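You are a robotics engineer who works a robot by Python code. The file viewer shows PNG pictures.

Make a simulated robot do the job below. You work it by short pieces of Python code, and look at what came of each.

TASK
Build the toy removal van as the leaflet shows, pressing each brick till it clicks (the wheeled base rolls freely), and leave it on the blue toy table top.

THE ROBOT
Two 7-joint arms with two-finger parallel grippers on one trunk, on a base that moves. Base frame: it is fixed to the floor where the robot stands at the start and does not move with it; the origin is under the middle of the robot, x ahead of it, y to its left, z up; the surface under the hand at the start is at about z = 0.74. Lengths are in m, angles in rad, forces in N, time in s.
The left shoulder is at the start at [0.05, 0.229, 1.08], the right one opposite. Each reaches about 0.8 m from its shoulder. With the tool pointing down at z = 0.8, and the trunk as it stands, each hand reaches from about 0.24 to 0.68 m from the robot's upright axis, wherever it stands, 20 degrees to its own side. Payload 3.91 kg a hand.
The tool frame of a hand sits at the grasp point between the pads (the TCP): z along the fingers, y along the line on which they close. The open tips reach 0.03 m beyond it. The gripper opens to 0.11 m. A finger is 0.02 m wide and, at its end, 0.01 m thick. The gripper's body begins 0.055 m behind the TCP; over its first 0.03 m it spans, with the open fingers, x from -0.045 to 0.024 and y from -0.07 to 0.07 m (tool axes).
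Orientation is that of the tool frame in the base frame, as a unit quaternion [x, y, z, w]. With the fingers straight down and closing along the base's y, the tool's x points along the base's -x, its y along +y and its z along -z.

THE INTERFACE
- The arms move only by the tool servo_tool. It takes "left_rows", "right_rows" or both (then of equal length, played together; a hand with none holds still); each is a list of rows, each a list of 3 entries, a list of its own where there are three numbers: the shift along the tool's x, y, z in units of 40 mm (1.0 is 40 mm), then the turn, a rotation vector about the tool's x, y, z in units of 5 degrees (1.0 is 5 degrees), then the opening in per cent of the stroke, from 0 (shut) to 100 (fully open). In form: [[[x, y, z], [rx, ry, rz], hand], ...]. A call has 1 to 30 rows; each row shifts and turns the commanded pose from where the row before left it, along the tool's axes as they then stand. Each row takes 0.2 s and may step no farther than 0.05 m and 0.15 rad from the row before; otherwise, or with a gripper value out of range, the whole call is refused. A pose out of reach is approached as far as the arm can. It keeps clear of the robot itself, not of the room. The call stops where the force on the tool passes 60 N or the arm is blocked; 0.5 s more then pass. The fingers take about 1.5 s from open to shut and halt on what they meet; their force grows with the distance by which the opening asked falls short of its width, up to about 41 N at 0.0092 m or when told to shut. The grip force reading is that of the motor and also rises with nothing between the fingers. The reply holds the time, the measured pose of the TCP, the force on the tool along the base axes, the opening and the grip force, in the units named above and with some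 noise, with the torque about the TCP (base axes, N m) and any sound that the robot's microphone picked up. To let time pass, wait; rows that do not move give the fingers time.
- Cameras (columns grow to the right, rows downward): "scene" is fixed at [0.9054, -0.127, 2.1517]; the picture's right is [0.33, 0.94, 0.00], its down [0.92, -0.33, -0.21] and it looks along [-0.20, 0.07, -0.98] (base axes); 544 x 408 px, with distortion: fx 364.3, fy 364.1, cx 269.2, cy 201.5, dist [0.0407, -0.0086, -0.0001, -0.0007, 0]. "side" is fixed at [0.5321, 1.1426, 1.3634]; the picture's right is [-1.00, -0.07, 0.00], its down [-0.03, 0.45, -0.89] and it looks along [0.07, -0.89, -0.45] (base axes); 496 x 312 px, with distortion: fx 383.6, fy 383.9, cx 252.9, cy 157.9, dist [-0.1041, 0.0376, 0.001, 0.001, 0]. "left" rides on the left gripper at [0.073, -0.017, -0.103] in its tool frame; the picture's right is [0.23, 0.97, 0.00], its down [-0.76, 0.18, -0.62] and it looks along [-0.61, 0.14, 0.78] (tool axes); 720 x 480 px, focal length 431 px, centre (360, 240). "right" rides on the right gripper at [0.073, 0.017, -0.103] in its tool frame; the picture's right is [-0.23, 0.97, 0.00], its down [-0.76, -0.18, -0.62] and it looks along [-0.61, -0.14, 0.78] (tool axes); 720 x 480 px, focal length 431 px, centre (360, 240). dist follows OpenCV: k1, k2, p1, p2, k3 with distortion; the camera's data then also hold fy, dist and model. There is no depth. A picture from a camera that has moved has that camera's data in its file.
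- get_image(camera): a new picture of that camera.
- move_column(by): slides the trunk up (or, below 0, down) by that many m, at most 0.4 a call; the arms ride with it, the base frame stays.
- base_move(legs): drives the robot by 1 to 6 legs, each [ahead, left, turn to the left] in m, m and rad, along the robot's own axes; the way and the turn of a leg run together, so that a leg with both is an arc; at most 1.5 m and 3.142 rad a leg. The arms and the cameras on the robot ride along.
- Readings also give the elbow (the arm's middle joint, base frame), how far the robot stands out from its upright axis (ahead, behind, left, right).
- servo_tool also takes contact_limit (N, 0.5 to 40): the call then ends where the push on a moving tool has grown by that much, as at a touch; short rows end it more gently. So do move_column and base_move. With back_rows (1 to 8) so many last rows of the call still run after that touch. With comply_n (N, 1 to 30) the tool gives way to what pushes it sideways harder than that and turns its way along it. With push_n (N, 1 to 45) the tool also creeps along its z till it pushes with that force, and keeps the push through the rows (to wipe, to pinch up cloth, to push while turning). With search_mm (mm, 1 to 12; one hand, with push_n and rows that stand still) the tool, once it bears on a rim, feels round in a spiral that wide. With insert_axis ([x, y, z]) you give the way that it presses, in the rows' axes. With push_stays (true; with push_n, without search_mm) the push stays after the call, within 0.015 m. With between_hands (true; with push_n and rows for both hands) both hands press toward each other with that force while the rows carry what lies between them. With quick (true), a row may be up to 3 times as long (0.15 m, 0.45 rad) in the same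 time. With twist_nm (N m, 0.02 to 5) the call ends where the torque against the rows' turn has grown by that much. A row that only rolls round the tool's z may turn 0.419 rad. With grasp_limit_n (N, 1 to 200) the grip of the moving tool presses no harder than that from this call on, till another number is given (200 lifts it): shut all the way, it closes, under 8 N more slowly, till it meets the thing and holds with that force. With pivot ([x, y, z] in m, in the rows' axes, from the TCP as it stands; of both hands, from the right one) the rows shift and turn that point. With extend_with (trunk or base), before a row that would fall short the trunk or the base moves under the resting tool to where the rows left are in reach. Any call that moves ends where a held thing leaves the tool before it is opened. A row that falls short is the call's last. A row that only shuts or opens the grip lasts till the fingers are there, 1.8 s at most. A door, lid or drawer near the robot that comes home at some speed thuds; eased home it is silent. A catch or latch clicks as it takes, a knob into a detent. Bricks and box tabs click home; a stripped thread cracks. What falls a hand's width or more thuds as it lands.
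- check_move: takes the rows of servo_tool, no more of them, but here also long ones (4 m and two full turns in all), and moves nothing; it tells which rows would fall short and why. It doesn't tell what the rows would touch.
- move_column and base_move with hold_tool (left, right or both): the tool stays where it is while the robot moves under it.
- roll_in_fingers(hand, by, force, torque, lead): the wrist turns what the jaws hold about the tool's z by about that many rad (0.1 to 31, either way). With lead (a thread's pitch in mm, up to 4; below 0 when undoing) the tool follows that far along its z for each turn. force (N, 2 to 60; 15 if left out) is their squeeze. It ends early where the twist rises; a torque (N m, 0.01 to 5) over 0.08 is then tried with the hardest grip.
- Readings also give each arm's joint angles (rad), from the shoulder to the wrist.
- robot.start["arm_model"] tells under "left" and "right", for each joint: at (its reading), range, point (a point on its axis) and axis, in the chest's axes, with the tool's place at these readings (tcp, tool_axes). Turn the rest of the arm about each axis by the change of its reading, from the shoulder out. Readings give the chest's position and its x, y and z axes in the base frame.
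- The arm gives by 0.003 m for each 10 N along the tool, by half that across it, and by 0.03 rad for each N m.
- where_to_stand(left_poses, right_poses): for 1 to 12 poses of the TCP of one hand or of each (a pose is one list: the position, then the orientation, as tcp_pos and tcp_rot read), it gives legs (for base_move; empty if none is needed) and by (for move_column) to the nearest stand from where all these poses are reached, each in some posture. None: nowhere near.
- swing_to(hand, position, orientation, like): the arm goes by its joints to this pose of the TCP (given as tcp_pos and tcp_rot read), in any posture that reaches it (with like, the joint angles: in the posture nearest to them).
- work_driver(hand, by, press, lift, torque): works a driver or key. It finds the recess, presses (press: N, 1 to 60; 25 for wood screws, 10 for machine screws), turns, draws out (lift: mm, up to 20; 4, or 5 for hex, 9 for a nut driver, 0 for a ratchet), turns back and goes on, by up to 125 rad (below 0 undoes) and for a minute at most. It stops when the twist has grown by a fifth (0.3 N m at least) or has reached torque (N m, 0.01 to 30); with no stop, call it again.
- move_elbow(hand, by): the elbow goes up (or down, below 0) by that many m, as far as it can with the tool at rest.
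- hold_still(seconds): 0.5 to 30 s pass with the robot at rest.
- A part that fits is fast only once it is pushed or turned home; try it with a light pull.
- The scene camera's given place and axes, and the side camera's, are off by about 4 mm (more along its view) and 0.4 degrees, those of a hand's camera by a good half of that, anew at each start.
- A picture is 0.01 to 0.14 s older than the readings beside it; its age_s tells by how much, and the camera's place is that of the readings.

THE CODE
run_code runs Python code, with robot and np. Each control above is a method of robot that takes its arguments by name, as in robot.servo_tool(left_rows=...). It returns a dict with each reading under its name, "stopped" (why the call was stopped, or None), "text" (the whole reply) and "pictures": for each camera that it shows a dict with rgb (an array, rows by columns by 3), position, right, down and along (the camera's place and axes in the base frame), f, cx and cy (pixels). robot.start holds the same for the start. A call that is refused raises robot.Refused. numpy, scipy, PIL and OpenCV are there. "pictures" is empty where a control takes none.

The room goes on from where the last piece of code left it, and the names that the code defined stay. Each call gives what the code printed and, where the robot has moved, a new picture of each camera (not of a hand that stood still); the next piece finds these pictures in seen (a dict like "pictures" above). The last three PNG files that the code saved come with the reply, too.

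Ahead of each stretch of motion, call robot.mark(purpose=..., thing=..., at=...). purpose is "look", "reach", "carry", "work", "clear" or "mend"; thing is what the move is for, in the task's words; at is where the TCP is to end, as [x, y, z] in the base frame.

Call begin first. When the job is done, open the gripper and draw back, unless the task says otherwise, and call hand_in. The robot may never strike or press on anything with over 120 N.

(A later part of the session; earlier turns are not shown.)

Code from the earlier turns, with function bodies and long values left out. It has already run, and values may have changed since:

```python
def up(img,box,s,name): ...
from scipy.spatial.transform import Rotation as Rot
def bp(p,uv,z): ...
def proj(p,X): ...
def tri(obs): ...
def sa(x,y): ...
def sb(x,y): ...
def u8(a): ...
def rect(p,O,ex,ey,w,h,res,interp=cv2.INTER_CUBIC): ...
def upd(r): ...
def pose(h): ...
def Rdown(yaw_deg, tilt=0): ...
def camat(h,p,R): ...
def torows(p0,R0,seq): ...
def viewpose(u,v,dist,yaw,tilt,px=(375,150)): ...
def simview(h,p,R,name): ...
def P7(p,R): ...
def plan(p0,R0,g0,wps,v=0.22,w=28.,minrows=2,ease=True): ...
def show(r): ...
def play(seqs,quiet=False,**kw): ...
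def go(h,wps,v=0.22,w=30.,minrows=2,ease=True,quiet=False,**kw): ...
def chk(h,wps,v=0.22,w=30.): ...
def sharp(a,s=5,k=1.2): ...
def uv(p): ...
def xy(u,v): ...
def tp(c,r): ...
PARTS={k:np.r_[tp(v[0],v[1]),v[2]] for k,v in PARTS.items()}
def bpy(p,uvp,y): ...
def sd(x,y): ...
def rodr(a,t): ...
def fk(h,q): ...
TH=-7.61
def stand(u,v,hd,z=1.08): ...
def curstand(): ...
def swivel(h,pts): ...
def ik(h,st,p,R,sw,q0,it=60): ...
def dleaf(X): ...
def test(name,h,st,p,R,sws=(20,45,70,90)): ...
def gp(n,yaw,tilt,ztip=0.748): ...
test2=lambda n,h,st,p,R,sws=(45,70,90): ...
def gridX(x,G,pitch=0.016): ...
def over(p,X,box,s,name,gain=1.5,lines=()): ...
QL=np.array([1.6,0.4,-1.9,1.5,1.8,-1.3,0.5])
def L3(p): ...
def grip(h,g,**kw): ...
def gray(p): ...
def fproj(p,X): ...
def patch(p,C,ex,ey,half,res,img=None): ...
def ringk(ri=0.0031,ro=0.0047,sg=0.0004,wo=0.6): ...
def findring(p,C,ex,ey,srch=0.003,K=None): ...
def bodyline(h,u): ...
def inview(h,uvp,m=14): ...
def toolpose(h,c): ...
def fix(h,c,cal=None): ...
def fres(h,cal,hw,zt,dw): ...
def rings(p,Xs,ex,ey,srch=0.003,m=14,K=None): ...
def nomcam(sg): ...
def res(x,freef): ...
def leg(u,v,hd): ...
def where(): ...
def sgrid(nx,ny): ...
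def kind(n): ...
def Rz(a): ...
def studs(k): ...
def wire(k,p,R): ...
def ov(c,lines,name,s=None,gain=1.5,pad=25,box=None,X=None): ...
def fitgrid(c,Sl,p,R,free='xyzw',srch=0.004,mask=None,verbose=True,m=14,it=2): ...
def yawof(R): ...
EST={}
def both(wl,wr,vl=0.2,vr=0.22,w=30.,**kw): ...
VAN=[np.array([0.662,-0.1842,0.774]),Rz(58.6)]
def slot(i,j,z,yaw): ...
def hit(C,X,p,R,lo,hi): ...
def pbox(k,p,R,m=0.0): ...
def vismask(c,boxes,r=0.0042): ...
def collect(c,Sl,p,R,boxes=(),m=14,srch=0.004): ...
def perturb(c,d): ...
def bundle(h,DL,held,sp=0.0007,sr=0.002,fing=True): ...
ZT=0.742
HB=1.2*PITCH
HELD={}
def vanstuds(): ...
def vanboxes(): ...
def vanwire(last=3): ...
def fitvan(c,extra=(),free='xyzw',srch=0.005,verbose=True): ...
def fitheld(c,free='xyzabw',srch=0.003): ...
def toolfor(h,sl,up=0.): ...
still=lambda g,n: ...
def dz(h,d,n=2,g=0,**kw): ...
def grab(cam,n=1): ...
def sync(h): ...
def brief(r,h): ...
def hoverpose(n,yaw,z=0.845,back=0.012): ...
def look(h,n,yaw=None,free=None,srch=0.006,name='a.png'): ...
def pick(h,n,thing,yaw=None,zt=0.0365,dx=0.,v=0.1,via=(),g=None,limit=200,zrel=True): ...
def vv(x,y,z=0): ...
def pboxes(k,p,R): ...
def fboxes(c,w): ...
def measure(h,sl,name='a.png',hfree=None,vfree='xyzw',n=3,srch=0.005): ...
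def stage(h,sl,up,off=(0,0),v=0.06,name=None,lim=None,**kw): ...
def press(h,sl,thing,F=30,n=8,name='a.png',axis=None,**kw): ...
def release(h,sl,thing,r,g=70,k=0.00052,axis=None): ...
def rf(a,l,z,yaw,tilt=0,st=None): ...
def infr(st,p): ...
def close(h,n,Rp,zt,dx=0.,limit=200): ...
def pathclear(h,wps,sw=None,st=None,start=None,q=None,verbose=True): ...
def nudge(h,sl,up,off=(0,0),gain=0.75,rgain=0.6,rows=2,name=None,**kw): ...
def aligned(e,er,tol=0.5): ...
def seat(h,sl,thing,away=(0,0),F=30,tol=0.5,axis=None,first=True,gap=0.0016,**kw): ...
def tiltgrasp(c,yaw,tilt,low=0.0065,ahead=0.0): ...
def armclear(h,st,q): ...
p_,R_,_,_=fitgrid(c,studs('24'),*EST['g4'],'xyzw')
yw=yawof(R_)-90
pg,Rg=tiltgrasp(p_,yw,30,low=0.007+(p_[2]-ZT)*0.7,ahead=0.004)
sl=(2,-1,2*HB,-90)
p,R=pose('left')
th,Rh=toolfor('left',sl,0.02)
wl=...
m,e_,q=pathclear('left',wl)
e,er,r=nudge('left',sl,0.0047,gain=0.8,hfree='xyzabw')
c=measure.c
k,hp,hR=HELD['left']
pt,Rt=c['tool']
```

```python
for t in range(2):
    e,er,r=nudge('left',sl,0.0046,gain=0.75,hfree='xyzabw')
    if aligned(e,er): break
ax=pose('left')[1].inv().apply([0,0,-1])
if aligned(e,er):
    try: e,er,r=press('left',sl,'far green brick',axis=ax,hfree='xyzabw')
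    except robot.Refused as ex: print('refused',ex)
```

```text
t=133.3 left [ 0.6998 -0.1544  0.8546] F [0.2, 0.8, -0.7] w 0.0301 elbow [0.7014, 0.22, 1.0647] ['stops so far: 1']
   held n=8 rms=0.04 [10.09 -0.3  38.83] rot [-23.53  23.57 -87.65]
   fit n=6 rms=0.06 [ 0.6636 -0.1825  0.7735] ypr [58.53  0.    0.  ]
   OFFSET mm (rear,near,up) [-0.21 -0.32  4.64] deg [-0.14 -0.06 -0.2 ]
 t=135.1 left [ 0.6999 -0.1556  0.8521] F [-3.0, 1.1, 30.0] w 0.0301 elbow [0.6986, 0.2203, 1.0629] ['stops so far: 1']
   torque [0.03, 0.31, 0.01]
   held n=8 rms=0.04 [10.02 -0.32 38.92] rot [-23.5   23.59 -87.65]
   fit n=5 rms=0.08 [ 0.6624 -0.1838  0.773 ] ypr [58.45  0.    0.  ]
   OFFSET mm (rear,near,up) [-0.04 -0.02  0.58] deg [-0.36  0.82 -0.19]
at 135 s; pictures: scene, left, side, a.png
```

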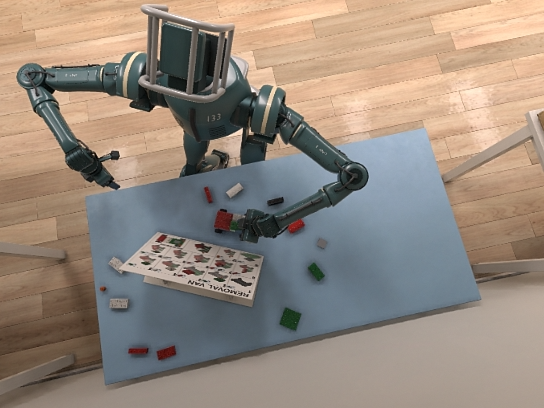

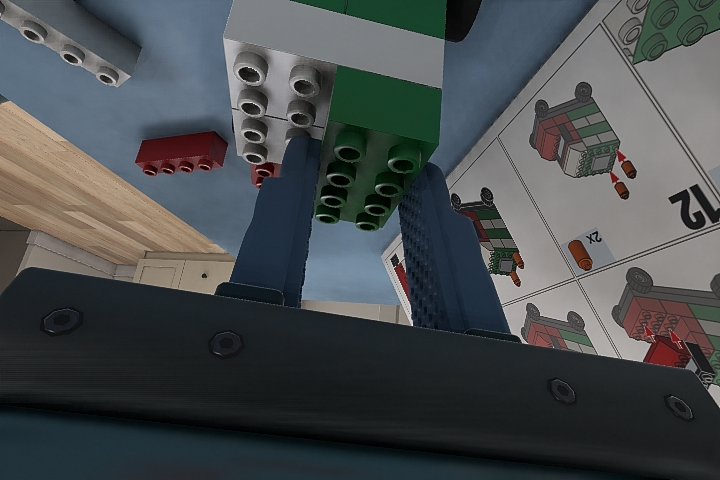

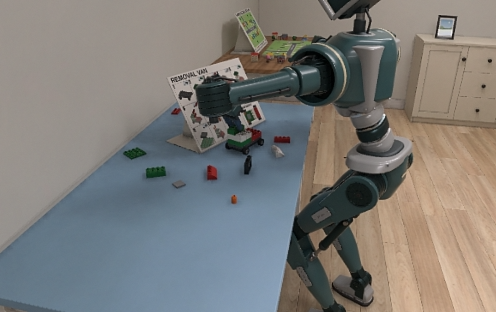

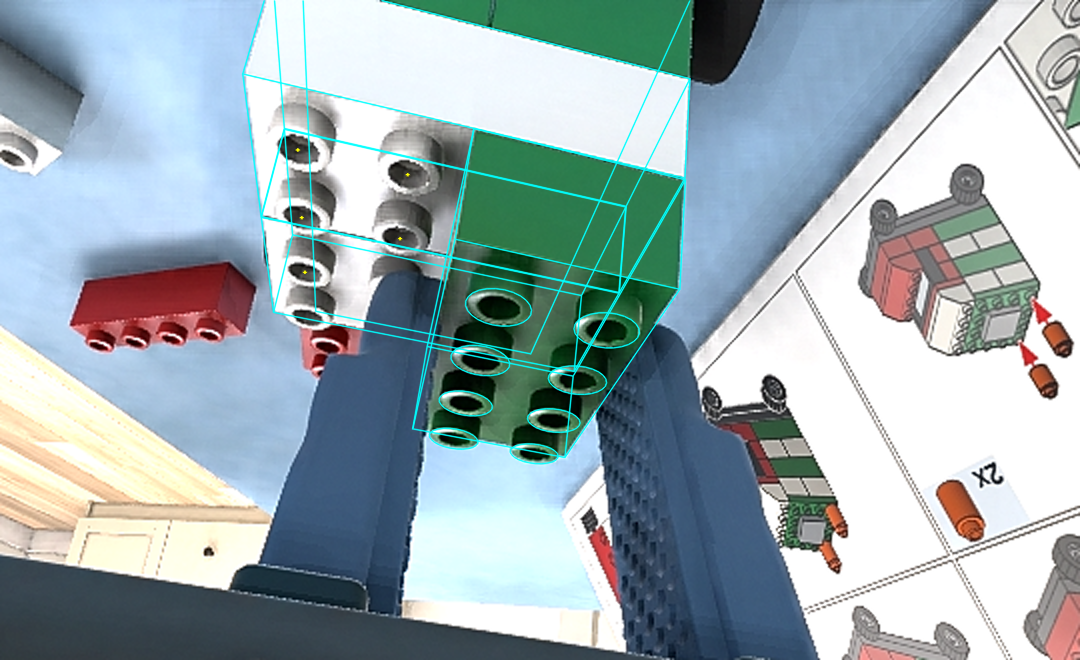

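```python
def rock(h,sl,thing,wv,F,n=5,extra=3,axis=None,name='a.png',**kw):
    """turn by wv (deg, van axes) about the part's foot while pressing"""
    p,R=pose(h);k,hp,hR=HELD[h];foot=p+R.apply(hp);seq=[]
    for i in range(1,n+1):
        R2=Rot.from_rotvec(VAN[1].apply(wv)*i/n,degrees=True)*R;seq.append((foot-R2.apply(hp),R2,0))
    rows=torows(p,R,seq)+still(0,extra)
    robot.mark(purpose='work',thing=thing,at=L3(p))
    r=upd(robot.servo_tool(**{h+'_rows':rows},push_n=F,**({} if axis is None else {'insert_axis':L3(axis)})));brief(r,h);print('   torque',r[h+'_torque'])
    e,er=measure(h,sl,name,**kw);return e,er,r
e,er,r=rock('left',sl,'far green brick',[0.2,-1.0,0],34,n=4,extra=2,axis=ax,hfree='xyzabw')
```

```text
t=136.5 left [ 0.6992 -0.1554  0.8498] F [-3.6, 1.3, 33.3] w 0.0301 elbow [0.7034, 0.2174, 1.0645] ['heard: click', 'stops so far: 1']
   torque [-0.18, 0.45, 0.01]
   held n=8 rms=0.04 [ 9.95 -0.31 39.03] rot [-23.47  23.58 -87.66]
   fit n=5 rms=0.08 [ 0.661  -0.1832  0.7728] ypr [58.43  0.    0.  ]
   OFFSET mm (rear,near,up) [-0.25 -0.01 -0.06] deg [ 0.05  0.1  -0.16]
at 137 s; pictures: scene, side, a.png
```

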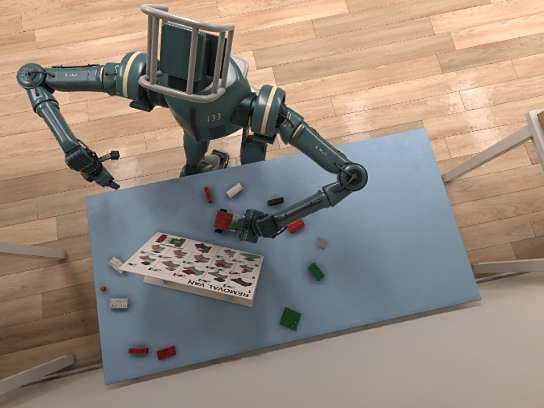

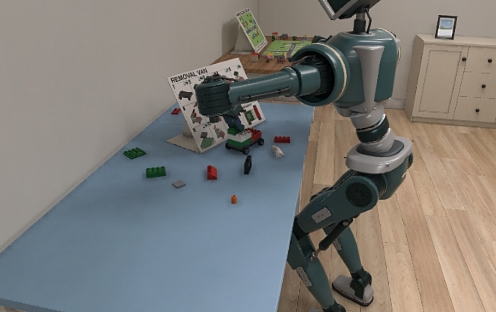

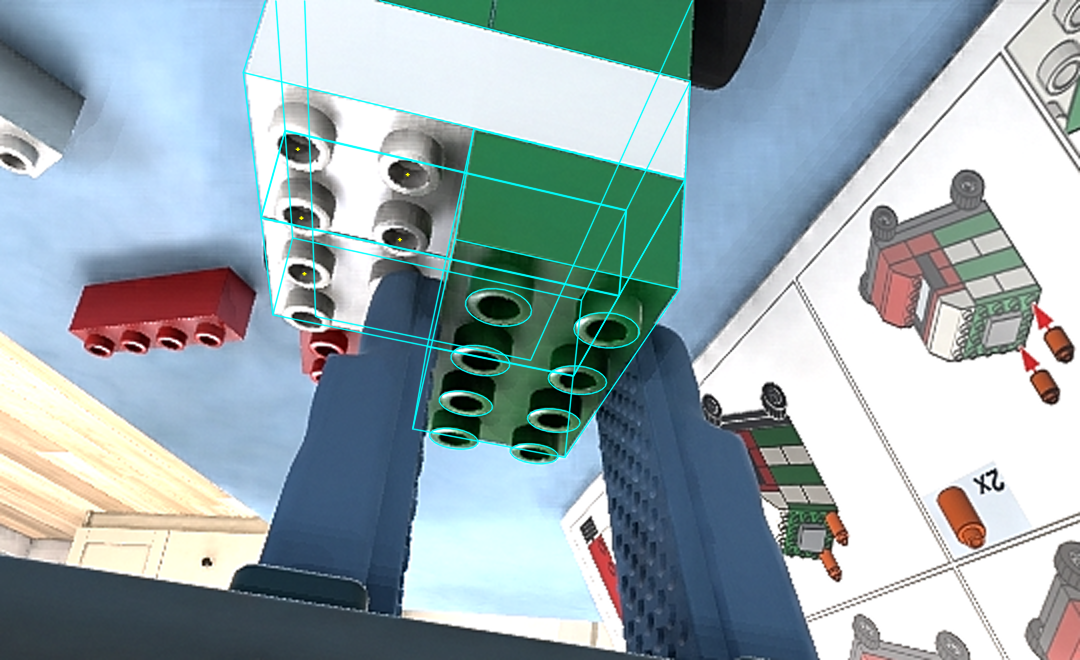

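```python
p,R=release('left',sl,'far green brick',r,g=43,k=0.00040)
pr=EST['g3'][0]
via=[(p+[0.005,0.008,0.035],R,43),(p+[0.07,0.08,0.03],Rdown(-108,22),58),(np.r_[pr[:2]+[-0.015,-0.005],0.845],Rdown(-71),73)]
m,_,_=pathclear('left',via)
pick('left','g3','last green brick',yaw=-71,v=0.15,g=73,via=via)
sl=(2,1,2*HB,-90)
p,R=pose('left');th,Rh=toolfor('left',sl,0.03);th=th+vv(0,0.003)
wl=[(p+[0,0,0.04],R,0),(p+[-0.07,-0.03,0.10],Rdown(-62),0),(th+[0.005,0.03,0.012],Rh,0),(th,Rh,0)]
m,e_,q=pathclear('left',wl)
if m.min()>0.025:
    robot.mark(purpose='carry',thing='last green brick',at=L3(toolfor('left',sl)[0]))
    r=go('left',wl,v=0.16,w=35,quiet=True);brief(r,'left')
    _=measure('left',sl,srch=0.006)
```

```text
t=137.4 left [ 0.6988 -0.1555  0.8498] F [-0.7, 0.7, 4.1] w 0.0301 elbow [0.7015, 0.2184, 1.0637] ['stops so far: 1']
 t=138.6 left [ 0.6989 -0.1556  0.8503] F [-0.9, -1.4, -0.1] w 0.0475 elbow [0.7033, 0.2212, 1.0631] ['stops so far: 1']
   leaflet clearance (upper,fore,wrist,hand) [0.4   0.163 0.115 0.056] ik err 0.0000 sw 86 
   qmin [ 1.46  1.24 -1.77  1.45  1.55 -1.46 -0.78] qmax [ 1.68  1.42 -1.57  2.1   1.87 -1.05 -0.49]
 t=142.1 left [0.9357 0.0552 0.7796] F [0.1, 0.1, -0.7] w 0.0801 elbow [0.6996, 0.2201, 1.0599] ['stops so far: 1']
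   width 0.0623 40.8 None
   held n=8 rms=0.11 [-2.44 -0.45 37.7 ] rot [ 0.71 -1.1   0.05]
   leaflet clearance (upper,fore,wrist,hand) [0.345 0.182 0.131 0.115] ik err 0.0000 sw 79 
   qmin [ 1.47  0.93 -2.31  1.34  1.58 -1.4  -0.53] qmax [ 2.17  1.34 -1.74  2.28  1.67 -1.31  1.34]
 t=146.6 left [ 0.6597 -0.1444  0.88  ] F [0.7, -0.4, 0.2] w 0.0623 elbow [0.7363, 0.1419, 1.0822] ['stops so far: 1']
   held n=8 rms=0.14 [-2.59 -0.37 37.78] rot [ 0.71 -1.1  -0.05]
   fit n=14 rms=0.09 [ 0.6593 -0.1856  0.7727] ypr [58.35  0.    0.  ]
   OFFSET mm (rear,near,up) [ 2.68  3.3  28.68] deg [-0.15 -0.1   0.28]
at 147 s; pictures: scene, left, side, a.png
```

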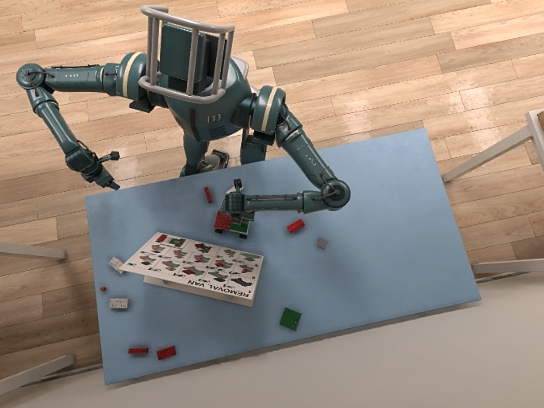

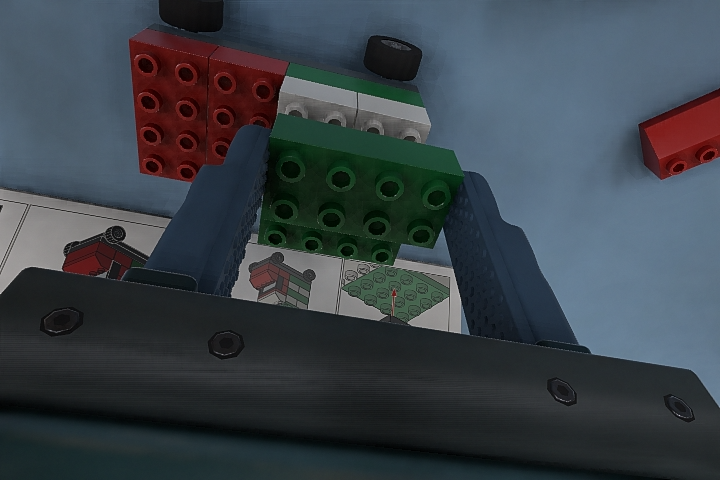

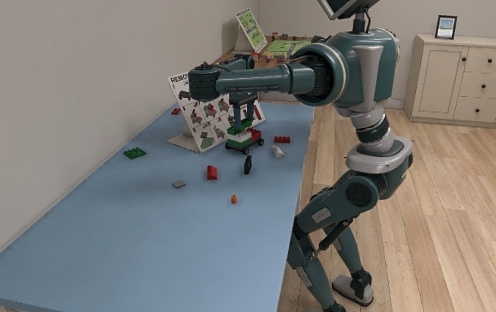

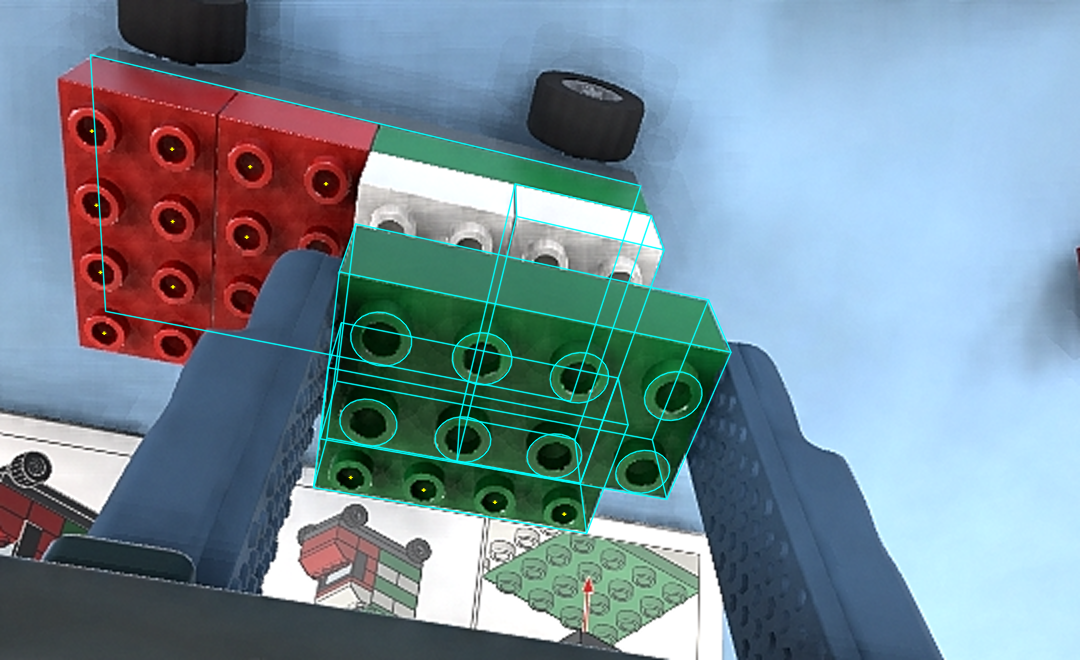

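```python
sv=HELD['left'];fitheld(measure.c,'xyzabw');w6=(HELD['left'][2]*Rdown(0)).as_rotvec(degrees=True)
HELD['left']=(sv[0],sv[1],Rot.from_rotvec([0,(w6[1]+0.4-1.1)/2,0],degrees=True)*Rdown(0))
_=measure('left',sl,None)
e,er,r=seat('left',sl,'last green brick',(0,1))
```

```text
held n=8 rms=0.06 [-3.   -0.37 37.87] rot [ 0.78 -1.95 -0.01]
   held n=8 rms=0.18 [-2.82 -0.07 37.99] rot [ 0.   -1.33 -0.39]
   fit n=14 rms=0.09 [ 0.6593 -0.1856  0.7727] ypr [58.35  0.    0.  ]
   OFFSET mm (rear,near,up) [ 2.97  3.07 28.47] deg [-0.38 -0.81  0.61]
 t=147.9 left [ 0.6611 -0.1478  0.8575] F [0.1, 0.2, -0.4] w 0.0623 elbow [0.7402, 0.1412, 1.0713] ['stops so far: 1']
   held n=8 rms=0.17 [-2.79 -0.07 37.94] rot [ 0.   -1.33 -0.39]
   fit n=18 rms=0.14 [ 0.6587 -0.1853  0.7743] ypr [58.2  0.   0. ]
   OFFSET mm (rear,near,up) [0.85 0.76 6.57] deg [-0.01 -0.32  0.23]
 t=148.6 left [ 0.6623 -0.1486  0.8564] F [0.0, -0.4, 0.0] w 0.0623 elbow [0.7356, 0.1391, 1.0742] ['stops so far: 1']
   held n=8 rms=0.19 [-2.81 -0.06 37.97] rot [ 0.   -1.33 -0.39]
   fit n=18 rms=0.10 [ 0.6591 -0.1854  0.7741] ypr [58.21  0.    0.  ]
   OFFSET mm (rear,near,up) [ 0.17 -0.54  5.09] deg [-0.03 -0.27  0.18]
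 t=150.4 left [ 0.6616 -0.1492  0.85  ] F [-2.3, 0.9, 27.3] w 0.0623 elbow [0.7389, 0.1352, 1.069] ['heard: click', 'stops so far: 1']
   torque [0.35, -0.03, 0.05]
   held n=8 rms=0.16 [-2.78 -0.07 37.94] rot [ 0.   -1.33 -0.39]
   fit n=17 rms=0.11 [ 0.6602 -0.1847  0.7735] ypr [58.08  0.    0.  ]
   OFFSET mm (rear,near,up) [ 0.31 -0.28 -0.26] deg [-0.41 -0.67  0.41]
at 150 s; pictures: scene, left, side, a.png
```

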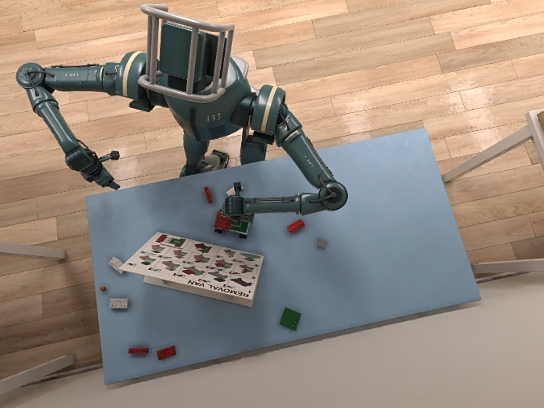

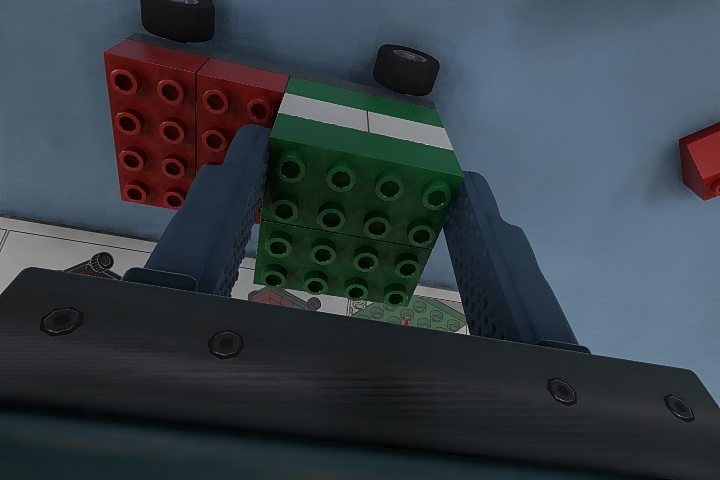

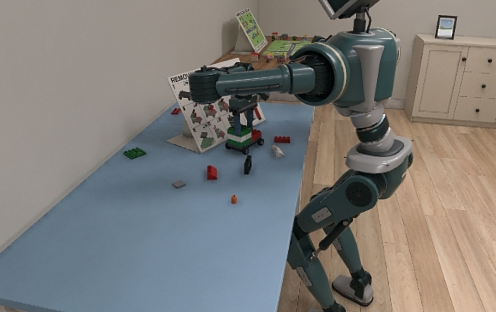

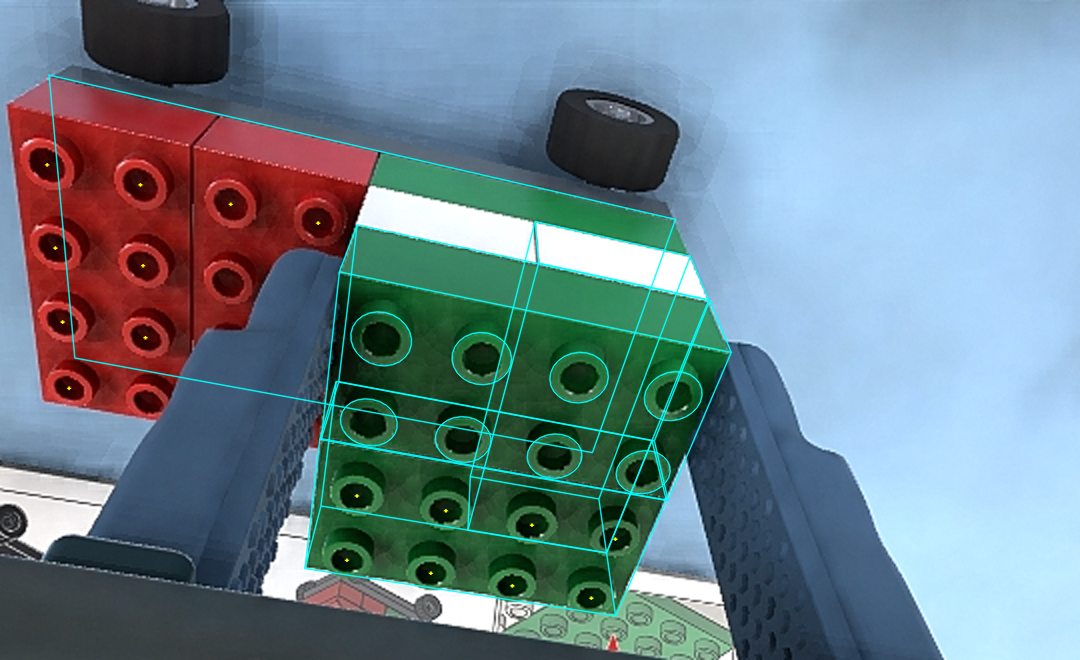

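```python
QR=np.array([1.4,0.6,-1.6,0.9,-1.7,0.9,-2.3])
c=fix('left',look.c['raw'])
up(u8(c['rgb']*2.2),(60,220,200,290),8,'a.png')
def t3(n,h,st,p,R,sws=(60,90),q0=None):
    for sw in sws:
        q,e,s=ik(h,st,p,R,sw,(QR if h=='right' else QL) if q0 is None else q0,100)
        print('  %-8s sw %d err %.4f'%(n,sw,e),q.round(2),armclear(h,st,q).round(3))
for (u_,v_,hd,z_) in((0.255,-0.178,27,1.077),(0.255,-0.178,27,1.14),(0.28,-0.178,27,1.077)):
    st=stand(u_,v_,hd,z_);print(u_,v_,hd,z_)
    for tl in(15,25): t3('r14b%d'%tl,'right',st,*tiltgrasp([0.984,-0.646],-18.6,tl))
    for tl in(25,35): t3('rpl%d'%tl,'right',st,*tiltgrasp([1.024,-0.554],-1,tl,0.001))
    for tl in(15,30): t3('van%d'%tl,'right',st,np.r_[0.645,-0.21,0.865],Rdown(58,tl),sws=(60,75,90))
    t3('van0','right',st,np.r_[0.685,-0.144,0.87],Rdown(58,0),sws=(90,))
    for tl in(0,15): t3('rslope%d'%tl,'left',st,*tiltgrasp([0.749,0.042],10.5,tl),sws=(85,))
```

```text
0.255 -0.178 27 1.077
  r14b15   sw 60 err 0.0000 [ 1.51  0.57 -2.09  0.53 -1.27  1.04 -2.51] [0.093 0.061 0.175 0.197]
  r14b15   sw 90 err 0.0000 [ 1.35  0.6  -1.49  0.53 -1.78  1.17 -2.51] [0.097 0.065 0.175 0.197]
  r14b25   sw 60 err 0.0000 [ 1.58  0.7  -2.14  0.89 -1.58  0.86 -2.16] [0.136 0.073 0.143 0.195]
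  r14b25   sw 90 err 0.0000 [ 1.29  0.76 -1.47  0.89 -2.02  1.08 -2.23] [0.144 0.079 0.143 0.195]
  rpl25    sw 60 err 0.0000 [ 1.44  0.37 -2.07  0.36 -1.26  0.85 -2.76] [ 0.04  -0.004  0.141  0.189]
  rpl25    sw 90 err 0.0000 [ 1.34  0.39 -1.52  0.36 -1.78  0.95 -2.75] [0.043 0.001 0.141 0.189]
  rpl35    sw 60 err 0.0000 [ 1.51  0.54 -2.11  0.78 -1.67  0.65 -2.3 ] [0.085 0.024 0.121 0.19 ]
  rpl35    sw 90 err 0.0000 [ 1.28  0.59 -1.51  0.78 -2.09  0.84 -2.39] [0.096 0.036 0.121 0.19 ]
  van15    sw 60 err 0.0000 [ 1.88  0.08 -2.03  1.55 -1.42  0.96 -2.39] [0.126 0.133 0.132 0.076]
  van15    sw 75 err 0.0000 [ 1.71  0.15 -1.82  1.55 -1.61  1.15 -2.38] [0.077 0.087 0.132 0.076]
  van15    sw 90 err 0.0000 [ 1.53  0.17 -1.61  1.55 -1.79  1.33 -2.41] [0.038 0.048 0.132 0.076]
  van30    sw 60 err 0.0000 [ 1.88  0.17 -2.07  1.76 -1.84  0.77 -2.05] [0.122 0.121 0.128 0.078]
  van30    sw 75 err 0.0000 [ 1.7   0.25 -1.86  1.76 -1.95  0.97 -2.13] [0.071 0.077 0.128 0.078]
  van30    sw 90 err 0.0000 [ 1.49  0.28 -1.64  1.76 -2.07  1.15 -2.23] [0.033 0.041 0.128 0.078]
  van0     sw 90 err 0.0000 [ 1.54 -0.28 -1.59  0.68 -1.58  1.54 -2.86] [0.131 0.141 0.136 0.079]
  rslope0  sw 85 err 0.6081 [ 2.25  0.33  2.57  1.44 -2.86 -0.34  3.  ] [0.532 0.518 0.496 0.454]
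  rslope15 sw 85 err 0.0000 [ 1.41  0.54 -1.65  0.95  1.48 -1.1   0.29] [0.457 0.224 0.16  0.113]
0.255 -0.178 27 1.14
  r14b15   sw 60 err 1.5643 [ 2.97 -0.4   0.01  0.03 -0.75  1.22 -3.  ] [0.349 0.528 0.764 0.813]
  r14b15   sw 90 err 0.7393 [ 2.43  0.86  2.57  1.63 -1.34  1.58 -1.77] [0.318 0.265 0.273 0.338]
  r14b25   sw 60 err 0.0000 [ 1.4   0.63 -2.06  0.72 -1.59  0.78 -2.21] [0.125 0.064 0.143 0.195]
  r14b25   sw 90 err 0.0000 [ 1.18  0.66 -1.44  0.72 -2.04  0.96 -2.27] [0.128 0.066 0.143 0.195]
  rpl25    sw 60 err 0.2326 [ 1.33  0.41  0.64  0.13 -2.86  1.23 -3.  ] [0.095 0.085 0.212 0.159]
  rpl25    sw 90 err 0.8401 [ 1.07  1.16  2.57  0.03 -2.86  1.95 -3.  ] [0.297 0.323 0.428 0.4  ]
  rpl35    sw 60 err 0.0000 [ 1.33  0.44 -2.06  0.54 -1.6   0.56 -2.41] [0.071 0.006 0.121 0.19 ]
  rpl35    sw 90 err 0.0000 [ 1.18  0.46 -1.49  0.54 -2.06  0.7  -2.48] [0.074 0.011 0.121 0.19 ]
  van15    sw 60 err 0.0000 [ 1.76  0.05 -2.11  1.51 -1.53  0.87 -2.35] [0.149 0.151 0.132 0.076]
  van15    sw 75 err 0.0000 [ 1.6   0.12 -1.9   1.51 -1.72  1.06 -2.36] [0.101 0.11  0.132 0.076]
  van15    sw 90 err 0.0000 [ 1.43  0.16 -1.68  1.51 -1.88  1.23 -2.4 ] [0.061 0.071 0.132 0.076]
  van30    sw 60 err 0.0000 [ 1.76  0.13 -2.15  1.71 -2.02  0.71 -1.94] [0.142 0.137 0.128 0.078]
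  van30    sw 75 err 0.0000 [ 1.58  0.22 -1.94  1.71 -2.1   0.89 -2.07] [0.093 0.096 0.128 0.078]
  van30    sw 90 err 0.0000 [ 1.39  0.27 -1.72  1.71 -2.19  1.06 -2.2 ] [0.055 0.061 0.128 0.078]
  van0     sw 90 err 0.0000 [ 1.44 -0.3  -1.65  0.61 -1.61  1.44 -2.89] [0.156 0.166 0.136 0.079]
  rslope0  sw 85 err 0.8137 [ 2.38  0.49  2.57  1.77 -0.82  1.67 -2.05] [0.564 0.566 0.571 0.582]
  rslope15 sw 85 err 0.0000 [ 1.29  0.47 -1.64  0.8   1.46 -1.    0.22] [0.457 0.224 0.16  0.113]
0.28 -0.178 27 1.077
  r14b15   sw 60 err 0.0000 [ 1.51  0.63 -2.09  0.57 -1.27  1.02 -2.54] [0.089 0.057 0.175 0.197]
  r14b15   sw 90 err 0.0000 [ 1.34  0.66 -1.48  0.57 -1.78  1.17 -2.53] [0.092 0.06  0.175 0.197]
  r14b25   sw 60 err 0.0000 [ 1.59  0.76 -2.15  0.92 -1.58  0.85 -2.2 ] [0.131 0.069 0.143 0.195]
  r14b25   sw 90 err 0.0000 [ 1.28  0.81 -1.45  0.92 -2.01  1.07 -2.26] [0.139 0.075 0.143 0.195]
  rpl25    sw 60 err 0.0000 [ 1.46  0.47 -2.08  0.49 -1.29  0.83 -2.73] [0.043 0.    0.141 0.189]
  rpl25    sw 90 err 0.0000 [ 1.33  0.49 -1.51  0.49 -1.8   0.95 -2.72] [0.047 0.006 0.141 0.189]
  rpl35    sw 60 err 0.0000 [ 1.52  0.61 -2.12  0.84 -1.68  0.63 -2.31] [0.083 0.022 0.121 0.19 ]
  rpl35    sw 90 err 0.0000 [ 1.27  0.66 -1.49  0.84 -2.09  0.84 -2.41] [0.094 0.034 0.121 0.19 ]
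  van15    sw 60 err 0.0000 [ 1.9   0.15 -2.05  1.66 -1.46  0.95 -2.36] [0.128 0.134 0.132 0.076]
  van15    sw 75 err 0.0000 [ 1.72  0.22 -1.83  1.66 -1.63  1.14 -2.35] [0.075 0.085 0.132 0.076]
  van15    sw 90 err 0.0000 [ 1.52  0.25 -1.61  1.66 -1.8   1.34 -2.38] [0.031 0.041 0.132 0.076]
  van30    sw 60 err 0.0000 [ 1.9   0.24 -2.09  1.85 -1.89  0.77 -2.01] [0.123 0.122 0.128 0.078]
  van30    sw 75 err 0.0000 [ 1.71  0.32 -1.87  1.85 -1.98  0.97 -2.11] [0.07  0.075 0.128 0.078]
  van30    sw 90 err 0.0000 [ 1.49  0.36 -1.64  1.85 -2.08  1.16 -2.22] [0.029 0.037 0.128 0.078]
  van0     sw 90 err 0.0000 [ 1.54 -0.15 -1.59  0.9  -1.58  1.54 -2.77] [0.108 0.118 0.136 0.079]
  rslope0  sw 85 err 0.0000 [ 1.41  0.24 -1.66  0.46  1.61 -1.38  0.06] [0.39  0.203 0.154 0.113]
  rslope15 sw 85 err 0.0000 [ 1.41  0.55 -1.66  1.04  1.44 -1.1   0.39] [0.468 0.224 0.16  0.113]
at 150 s; pictures: a.png
```

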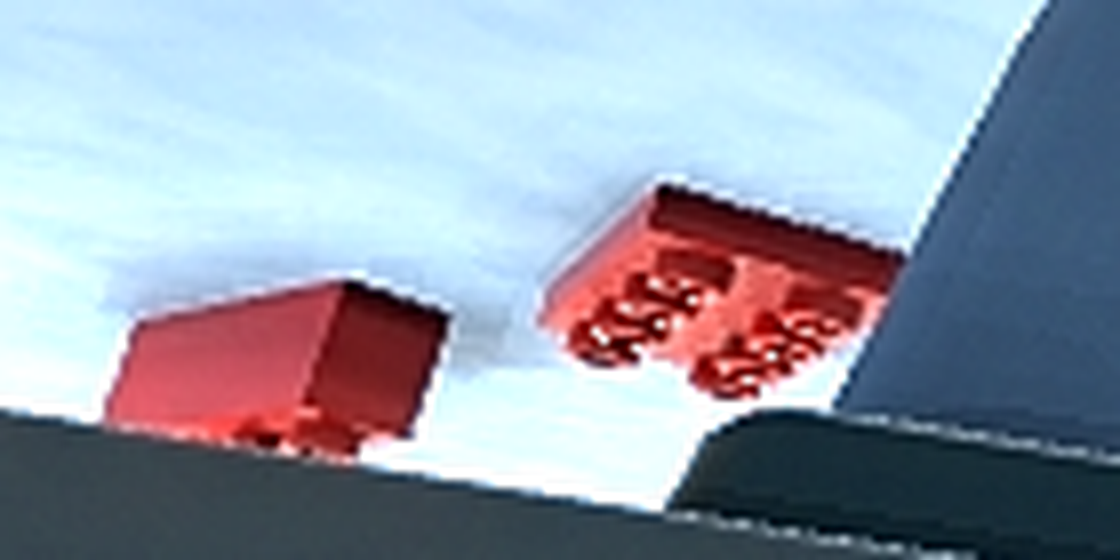

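```python
p,R=release('left',sl,'last green brick',r,k=0.00046)
SR=stand(0.262,-0.178,27,1.077)
def arcstands(lg,n=8):
    c,Rc=curstand();t0=np.radians(yawof(Rc));out=[]
    for s in np.linspace(0,1,n):
        dt=lg[2]*s;a=t0+dt/2;d=np.array([[np.cos(a),-np.sin(a)],[np.sin(a),np.cos(a)]])@np.array(lg[:2])*s*np.sinc(dt/2/np.pi)
        out.append((c+np.r_[d,0],Rz(np.degrees(t0+dt))))
    return out
lg=leg(0.262,-0.178,27);print(lg)
ph,Rh=hoverpose('r14a',89.5,z=0.885);a,l=infr(SR,ph);pl,Rl=rf(a,l,0.885,89.5-yawof(SR[1]));print(a,l,pl)
wl=[(p+[0,0,0.04],R,70),(pl,Rl,73)]
pp,Rp=rf(0.37,-0.43,0.88,-36)
wr=[(pp,Rp,73)]
print(chk('left',wl),chk('right',wr))
_,_,ql=pathclear('left',wl);_,_,qr=pathclear('right',wr,sw=90)
for st in arcstands(lg): print(uv(st[0]),round(yawof(st[1])-TH),armclear('left',st,ql).round(3),armclear('right',st,qr).round(3),uv(st[0]+st[1].apply(fk('left',ql)[0])))
t3('r14a','left',SR,np.r_[EST['r14a'][0][:2],0.78],Rdown(89.5),sws=(80,90))
t3('van','left',SR,np.r_[0.655,-0.192,0.83],Rdown(58),sws=(80,90))
```

```text
t=151.2 left [ 0.6622 -0.1478  0.8503] F [-0.1, -0.4, -1.3] w 0.0623 elbow [0.7366, 0.1399, 1.0679] ['stops so far: 1']
 t=151.8 left [ 0.662  -0.1479  0.8506] F [0.3, 0.3, 0.0] w 0.0773 elbow [0.7366, 0.1399, 1.0679] ['stops so far: 1']
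[-0.00779467607197052, -0.32342775550333336, 0.9427307266169411]
0.33927884900298744 0.05246226345670713 [ 0.5772 -0.2571  0.885 ]
every row is in reach every row is in reach
   leaflet clearance (upper,fore,wrist,hand) [0.22  0.205 0.151 0.118] ik err 0.0000 sw 88 
   qmin [ 1.56  0.47 -1.64  2.1   1.53 -1.55  1.32] qmax [ 1.61  0.95 -1.62  2.23  1.59 -1.52  2.85]
   leaflet clearance (upper,fore,wrist,hand) [0.49  0.301 0.259 0.212] ik err 0.0000 sw 90 
   qmin [ 1.25  1.39 -1.49  1.94 -1.61  1.55 -2.08] qmax [ 1.45  1.51 -1.28  2.21 -1.6   1.55 -1.74]
[ 0.5736 -0.1704] -27 [0.22  0.225 0.171 0.118] [0.49  0.359 0.327 0.291] [0.4662 0.1556]
[ 0.5316 -0.1896] -19 [0.261 0.234 0.178 0.122] [0.472 0.325 0.298 0.266] [0.469  0.1479]
[ 0.4874 -0.203 ] -12 [0.3   0.241 0.185 0.128] [0.453 0.288 0.267 0.239] [0.4706 0.1399]
[ 0.4418 -0.2103] -4 [0.339 0.247 0.192 0.134] [0.431 0.25  0.235 0.208] [0.4712 0.1317]
[ 0.3956 -0.2114] 4 [0.376 0.254 0.198 0.141] [0.407 0.211 0.202 0.175] [0.4707 0.1236]
[ 0.3497 -0.2063] 12 [0.411 0.259 0.204 0.148] [0.379 0.173 0.168 0.143] [0.4691 0.1155]
[ 0.3049 -0.1951] 19 [0.442 0.265 0.209 0.156] [0.348 0.138 0.132 0.108] [0.4664 0.1078]
[ 0.262 -0.178] 27 [0.47  0.269 0.213 0.163] [0.314 0.11  0.101 0.074] [0.4628 0.1005]
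  r14a     sw 80 err 0.0000 [ 1.54  0.46 -1.91  2.04  1.38 -1.27  2.84] [0.455 0.221 0.165 0.132]
  r14a     sw 90 err 0.0000 [ 1.38  0.5  -1.74  2.04  1.3  -1.42  2.8 ] [0.445 0.221 0.165 0.132]
  van      sw 80 err 0.0000 [ 1.6   0.38 -1.79  1.53  1.61 -1.36  1.82] [0.443 0.172 0.116 0.059]
  van      sw 90 err 0.0000 [ 1.47  0.39 -1.62  1.53  1.48 -1.48  1.82] [0.43  0.172 0.116 0.059]
at 152 s; pictures: scene, left, side
```

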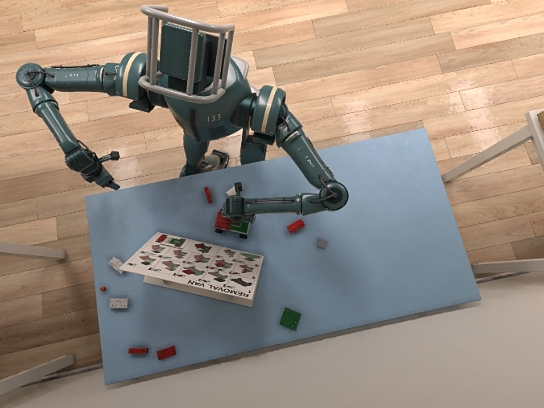

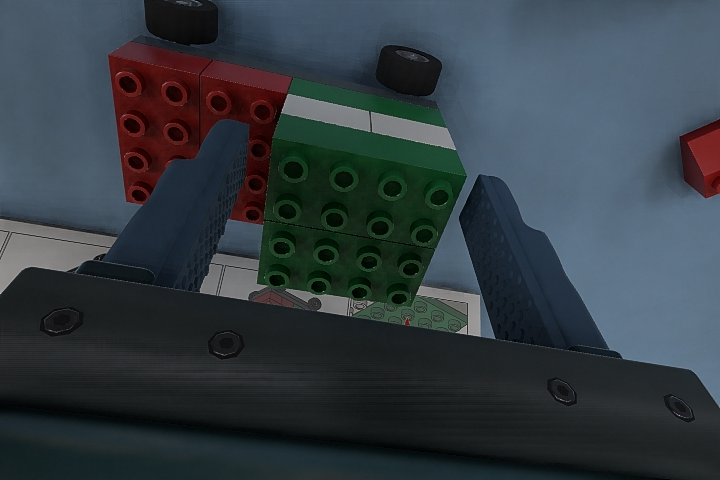

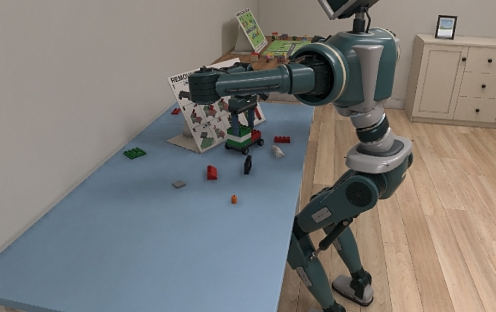

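```python
robot.mark(purpose='reach',thing='thin red brick',at=L3(np.r_[EST['r14a'][0][:2],ZT+0.036]))
r=both(wl,wr,vl=0.16,vr=0.1,w=35,quiet=True);brief(r,'left');brief(r,'right');print(r['left_joint angles'],r['right_joint angles'])
r=upd(robot.base_move(legs=[leg(0.262,-0.178,27)]));show(r);where()
look('left','r14a',90,free='xyzw')
RP=fix('right',grab('right',3))
```

```text
t=154.6 left [ 0.5782 -0.2583  0.8858] F [-0.4, -1.0, -0.7] w 0.0795 elbow [0.7447, -0.0079, 1.0819] ['stops so far: 1']
 t=154.6 right [ 0.3293 -0.6709  0.8783] F [-0.2, 0.2, 0.3] w 0.0801 elbow [0.034, -0.5983, 1.0791] ['stops so far: 1']
[1.569, 0.473, -1.595, 2.098, 1.557, -1.546, 2.855] [1.45, 1.511, -1.492, 1.941, -1.593, 1.532, -2.089]
t=162.0 stopped=stopped in leg 1: the robot was blocked (the scanner: something stands in the base's way); the commanded pose is now the measured one
  left [ 0.5246 -0.2455  0.8866] z [ 0.001 -0.004 -1.   ] yaw 87.9 F [0.0, -0.1, 0.2] T [0.0, -0.02, 0.01] w 0.0795 g 0.2
  right [ 0.6989 -0.6967  0.8784] z [ 0.002 -0.    -1.   ] yaw -18.3 F [0.5, -0.6, -0.8] T [0.04, 0.0, 0.0] w 0.0801 g 0.0
  > stops so far: 2
  > stopped in leg 1: the robot was blocked (the scanner: something stands in the base's way); the commanded pose is now the measured one
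stand [ 0.2789 -0.1826] hd 25.0 z 1.083
   fit n=4 rms=0.04 [ 0.5213 -0.2448  0.7425] ypr [89.06  0.    0.  ]
at 162 s; pictures: scene, right, left, side, a.png
```

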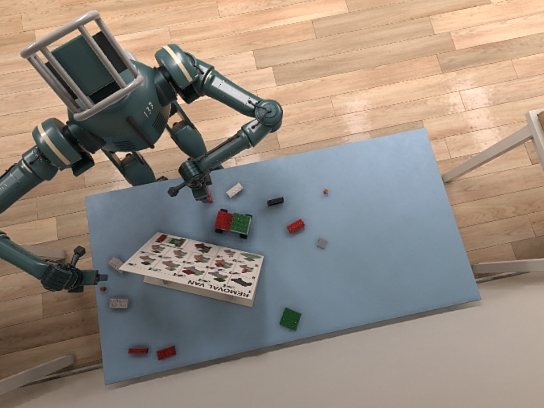

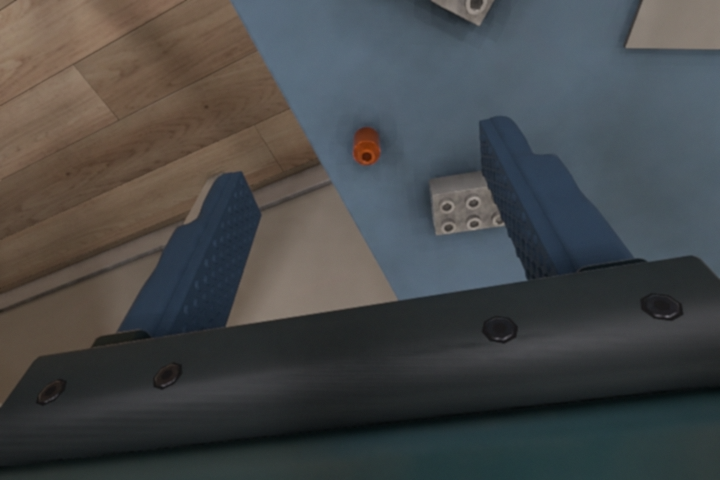

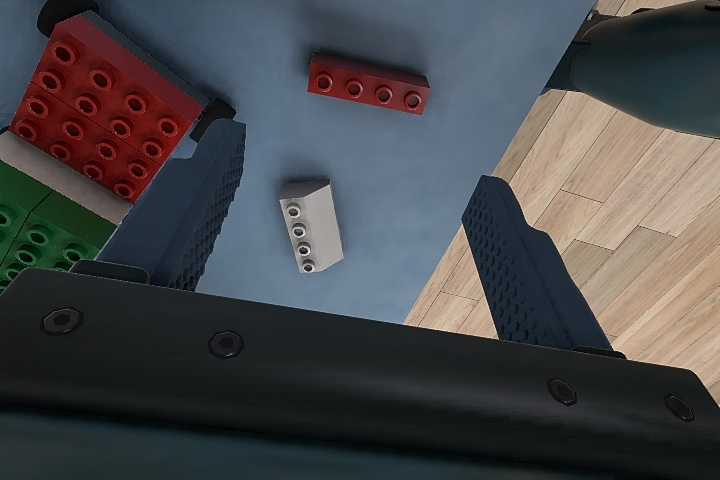

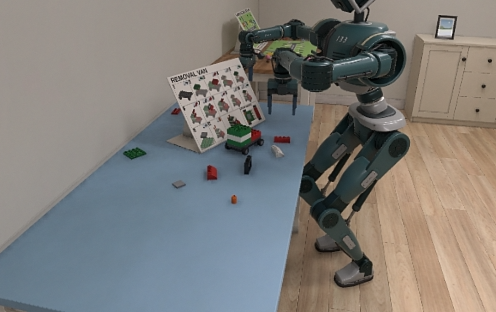

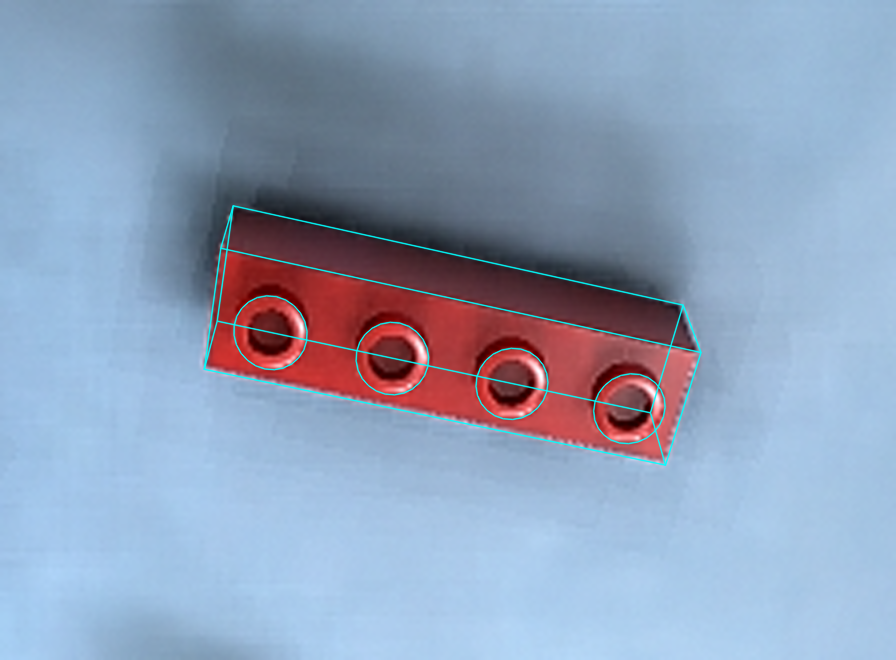

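```python
c=look.c
fitvan(c,fboxes(c,0.0795),srch=0.007)
p_,R_,_,_=fitgrid(c,studs('slope'),*EST['wslope'],'xyw',0.007);EST['wslope']=(p_,R_)
for n,fr in(('w3','xyw'),('or1','xy')):
    p_,R_,_,_=fitgrid(RP,studs(kind(n)),np.r_[PARTS[n][:2]+[0.005,0.003],ZT],Rz(PARTS[n][2]),fr,0.007,mask=vismask(RP,fboxes(RP,0.08)));EST[n]=(p_,R_)
pick('left','r14a','thin red brick',yaw=90,dx=0.0055,v=0.11,g=73)
sl=(-0.5,0,HB,0)
p,R=pose('left');th,Rh=toolfor('left',sl,0.018);th=th+vv(-0.009,0)
wl=[(p+[0,0,0.05],R,0),(p+[0.03,0.0,0.08],Rdown(80),0),(th+vv(-0.025,0,0.012),Rh,0),(th,Rh,0)]
m,e_,q=pathclear('left',wl)
if m.min()>0.025:
    robot.mark(purpose='carry',thing='thin red brick',at=L3(toolfor('left',sl)[0]))
    r=go('left',wl,v=0.13,w=35,quiet=True);brief(r,'left')
    _=measure('left',sl,srch=0.006)
```

```text
fit n=17 rms=0.07 [ 0.6634 -0.1872  0.7747] ypr [57.99  0.    0.  ]
   fit n=4 rms=0.03 [ 0.5377 -0.1415  0.7426] ypr [18.04  0.    0.  ]
   fit n=4 rms=0.10 [ 0.8029 -0.6713  0.742 ] ypr [-20.45   0.     0.  ]
   fit n=1 rms=0.00 [ 0.732  -0.7153  0.742 ] ypr [0. 0. 0.]
 t=163.6 left [ 0.5199 -0.2502  0.7771] F [-0.4, -1.2, 0.4] w 0.0795 elbow [0.4303, 0.0322, 1.0253] ['stops so far: 2']
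   width 0.0623 41.1 None
   held n=4 rms=0.05 [-5.8  -0.21 36.53] rot [-0.03 -0.28  0.17]
   leaflet clearance (upper,fore,wrist,hand) [0.427 0.177 0.122 0.064] ik err 0.0000 sw 89 
   qmin [ 1.42  0.36 -1.74  1.57  1.33 -1.51  1.91] qmax [ 1.52  0.46 -1.62  2.08  1.52 -1.42  2.89]
 t=167.0 left [ 0.6515 -0.2072  0.8491] F [0.2, -0.2, 0.5] w 0.0623 elbow [0.4528, 0.0122, 1.0665] ['stops so far: 2']
   held n=4 rms=0.06 [-5.9  -0.13 36.82] rot [-0.03 -0.28  0.16]
   fit n=16 rms=0.12 [ 0.6605 -0.1876  0.7741] ypr [58.01  0.    0.  ]
   OFFSET mm (rear,near,up) [-9.74 -2.25 18.29] deg [ 0.41 -0.2  -0.26]
at 167 s; pictures: scene, left, side, a.png
```

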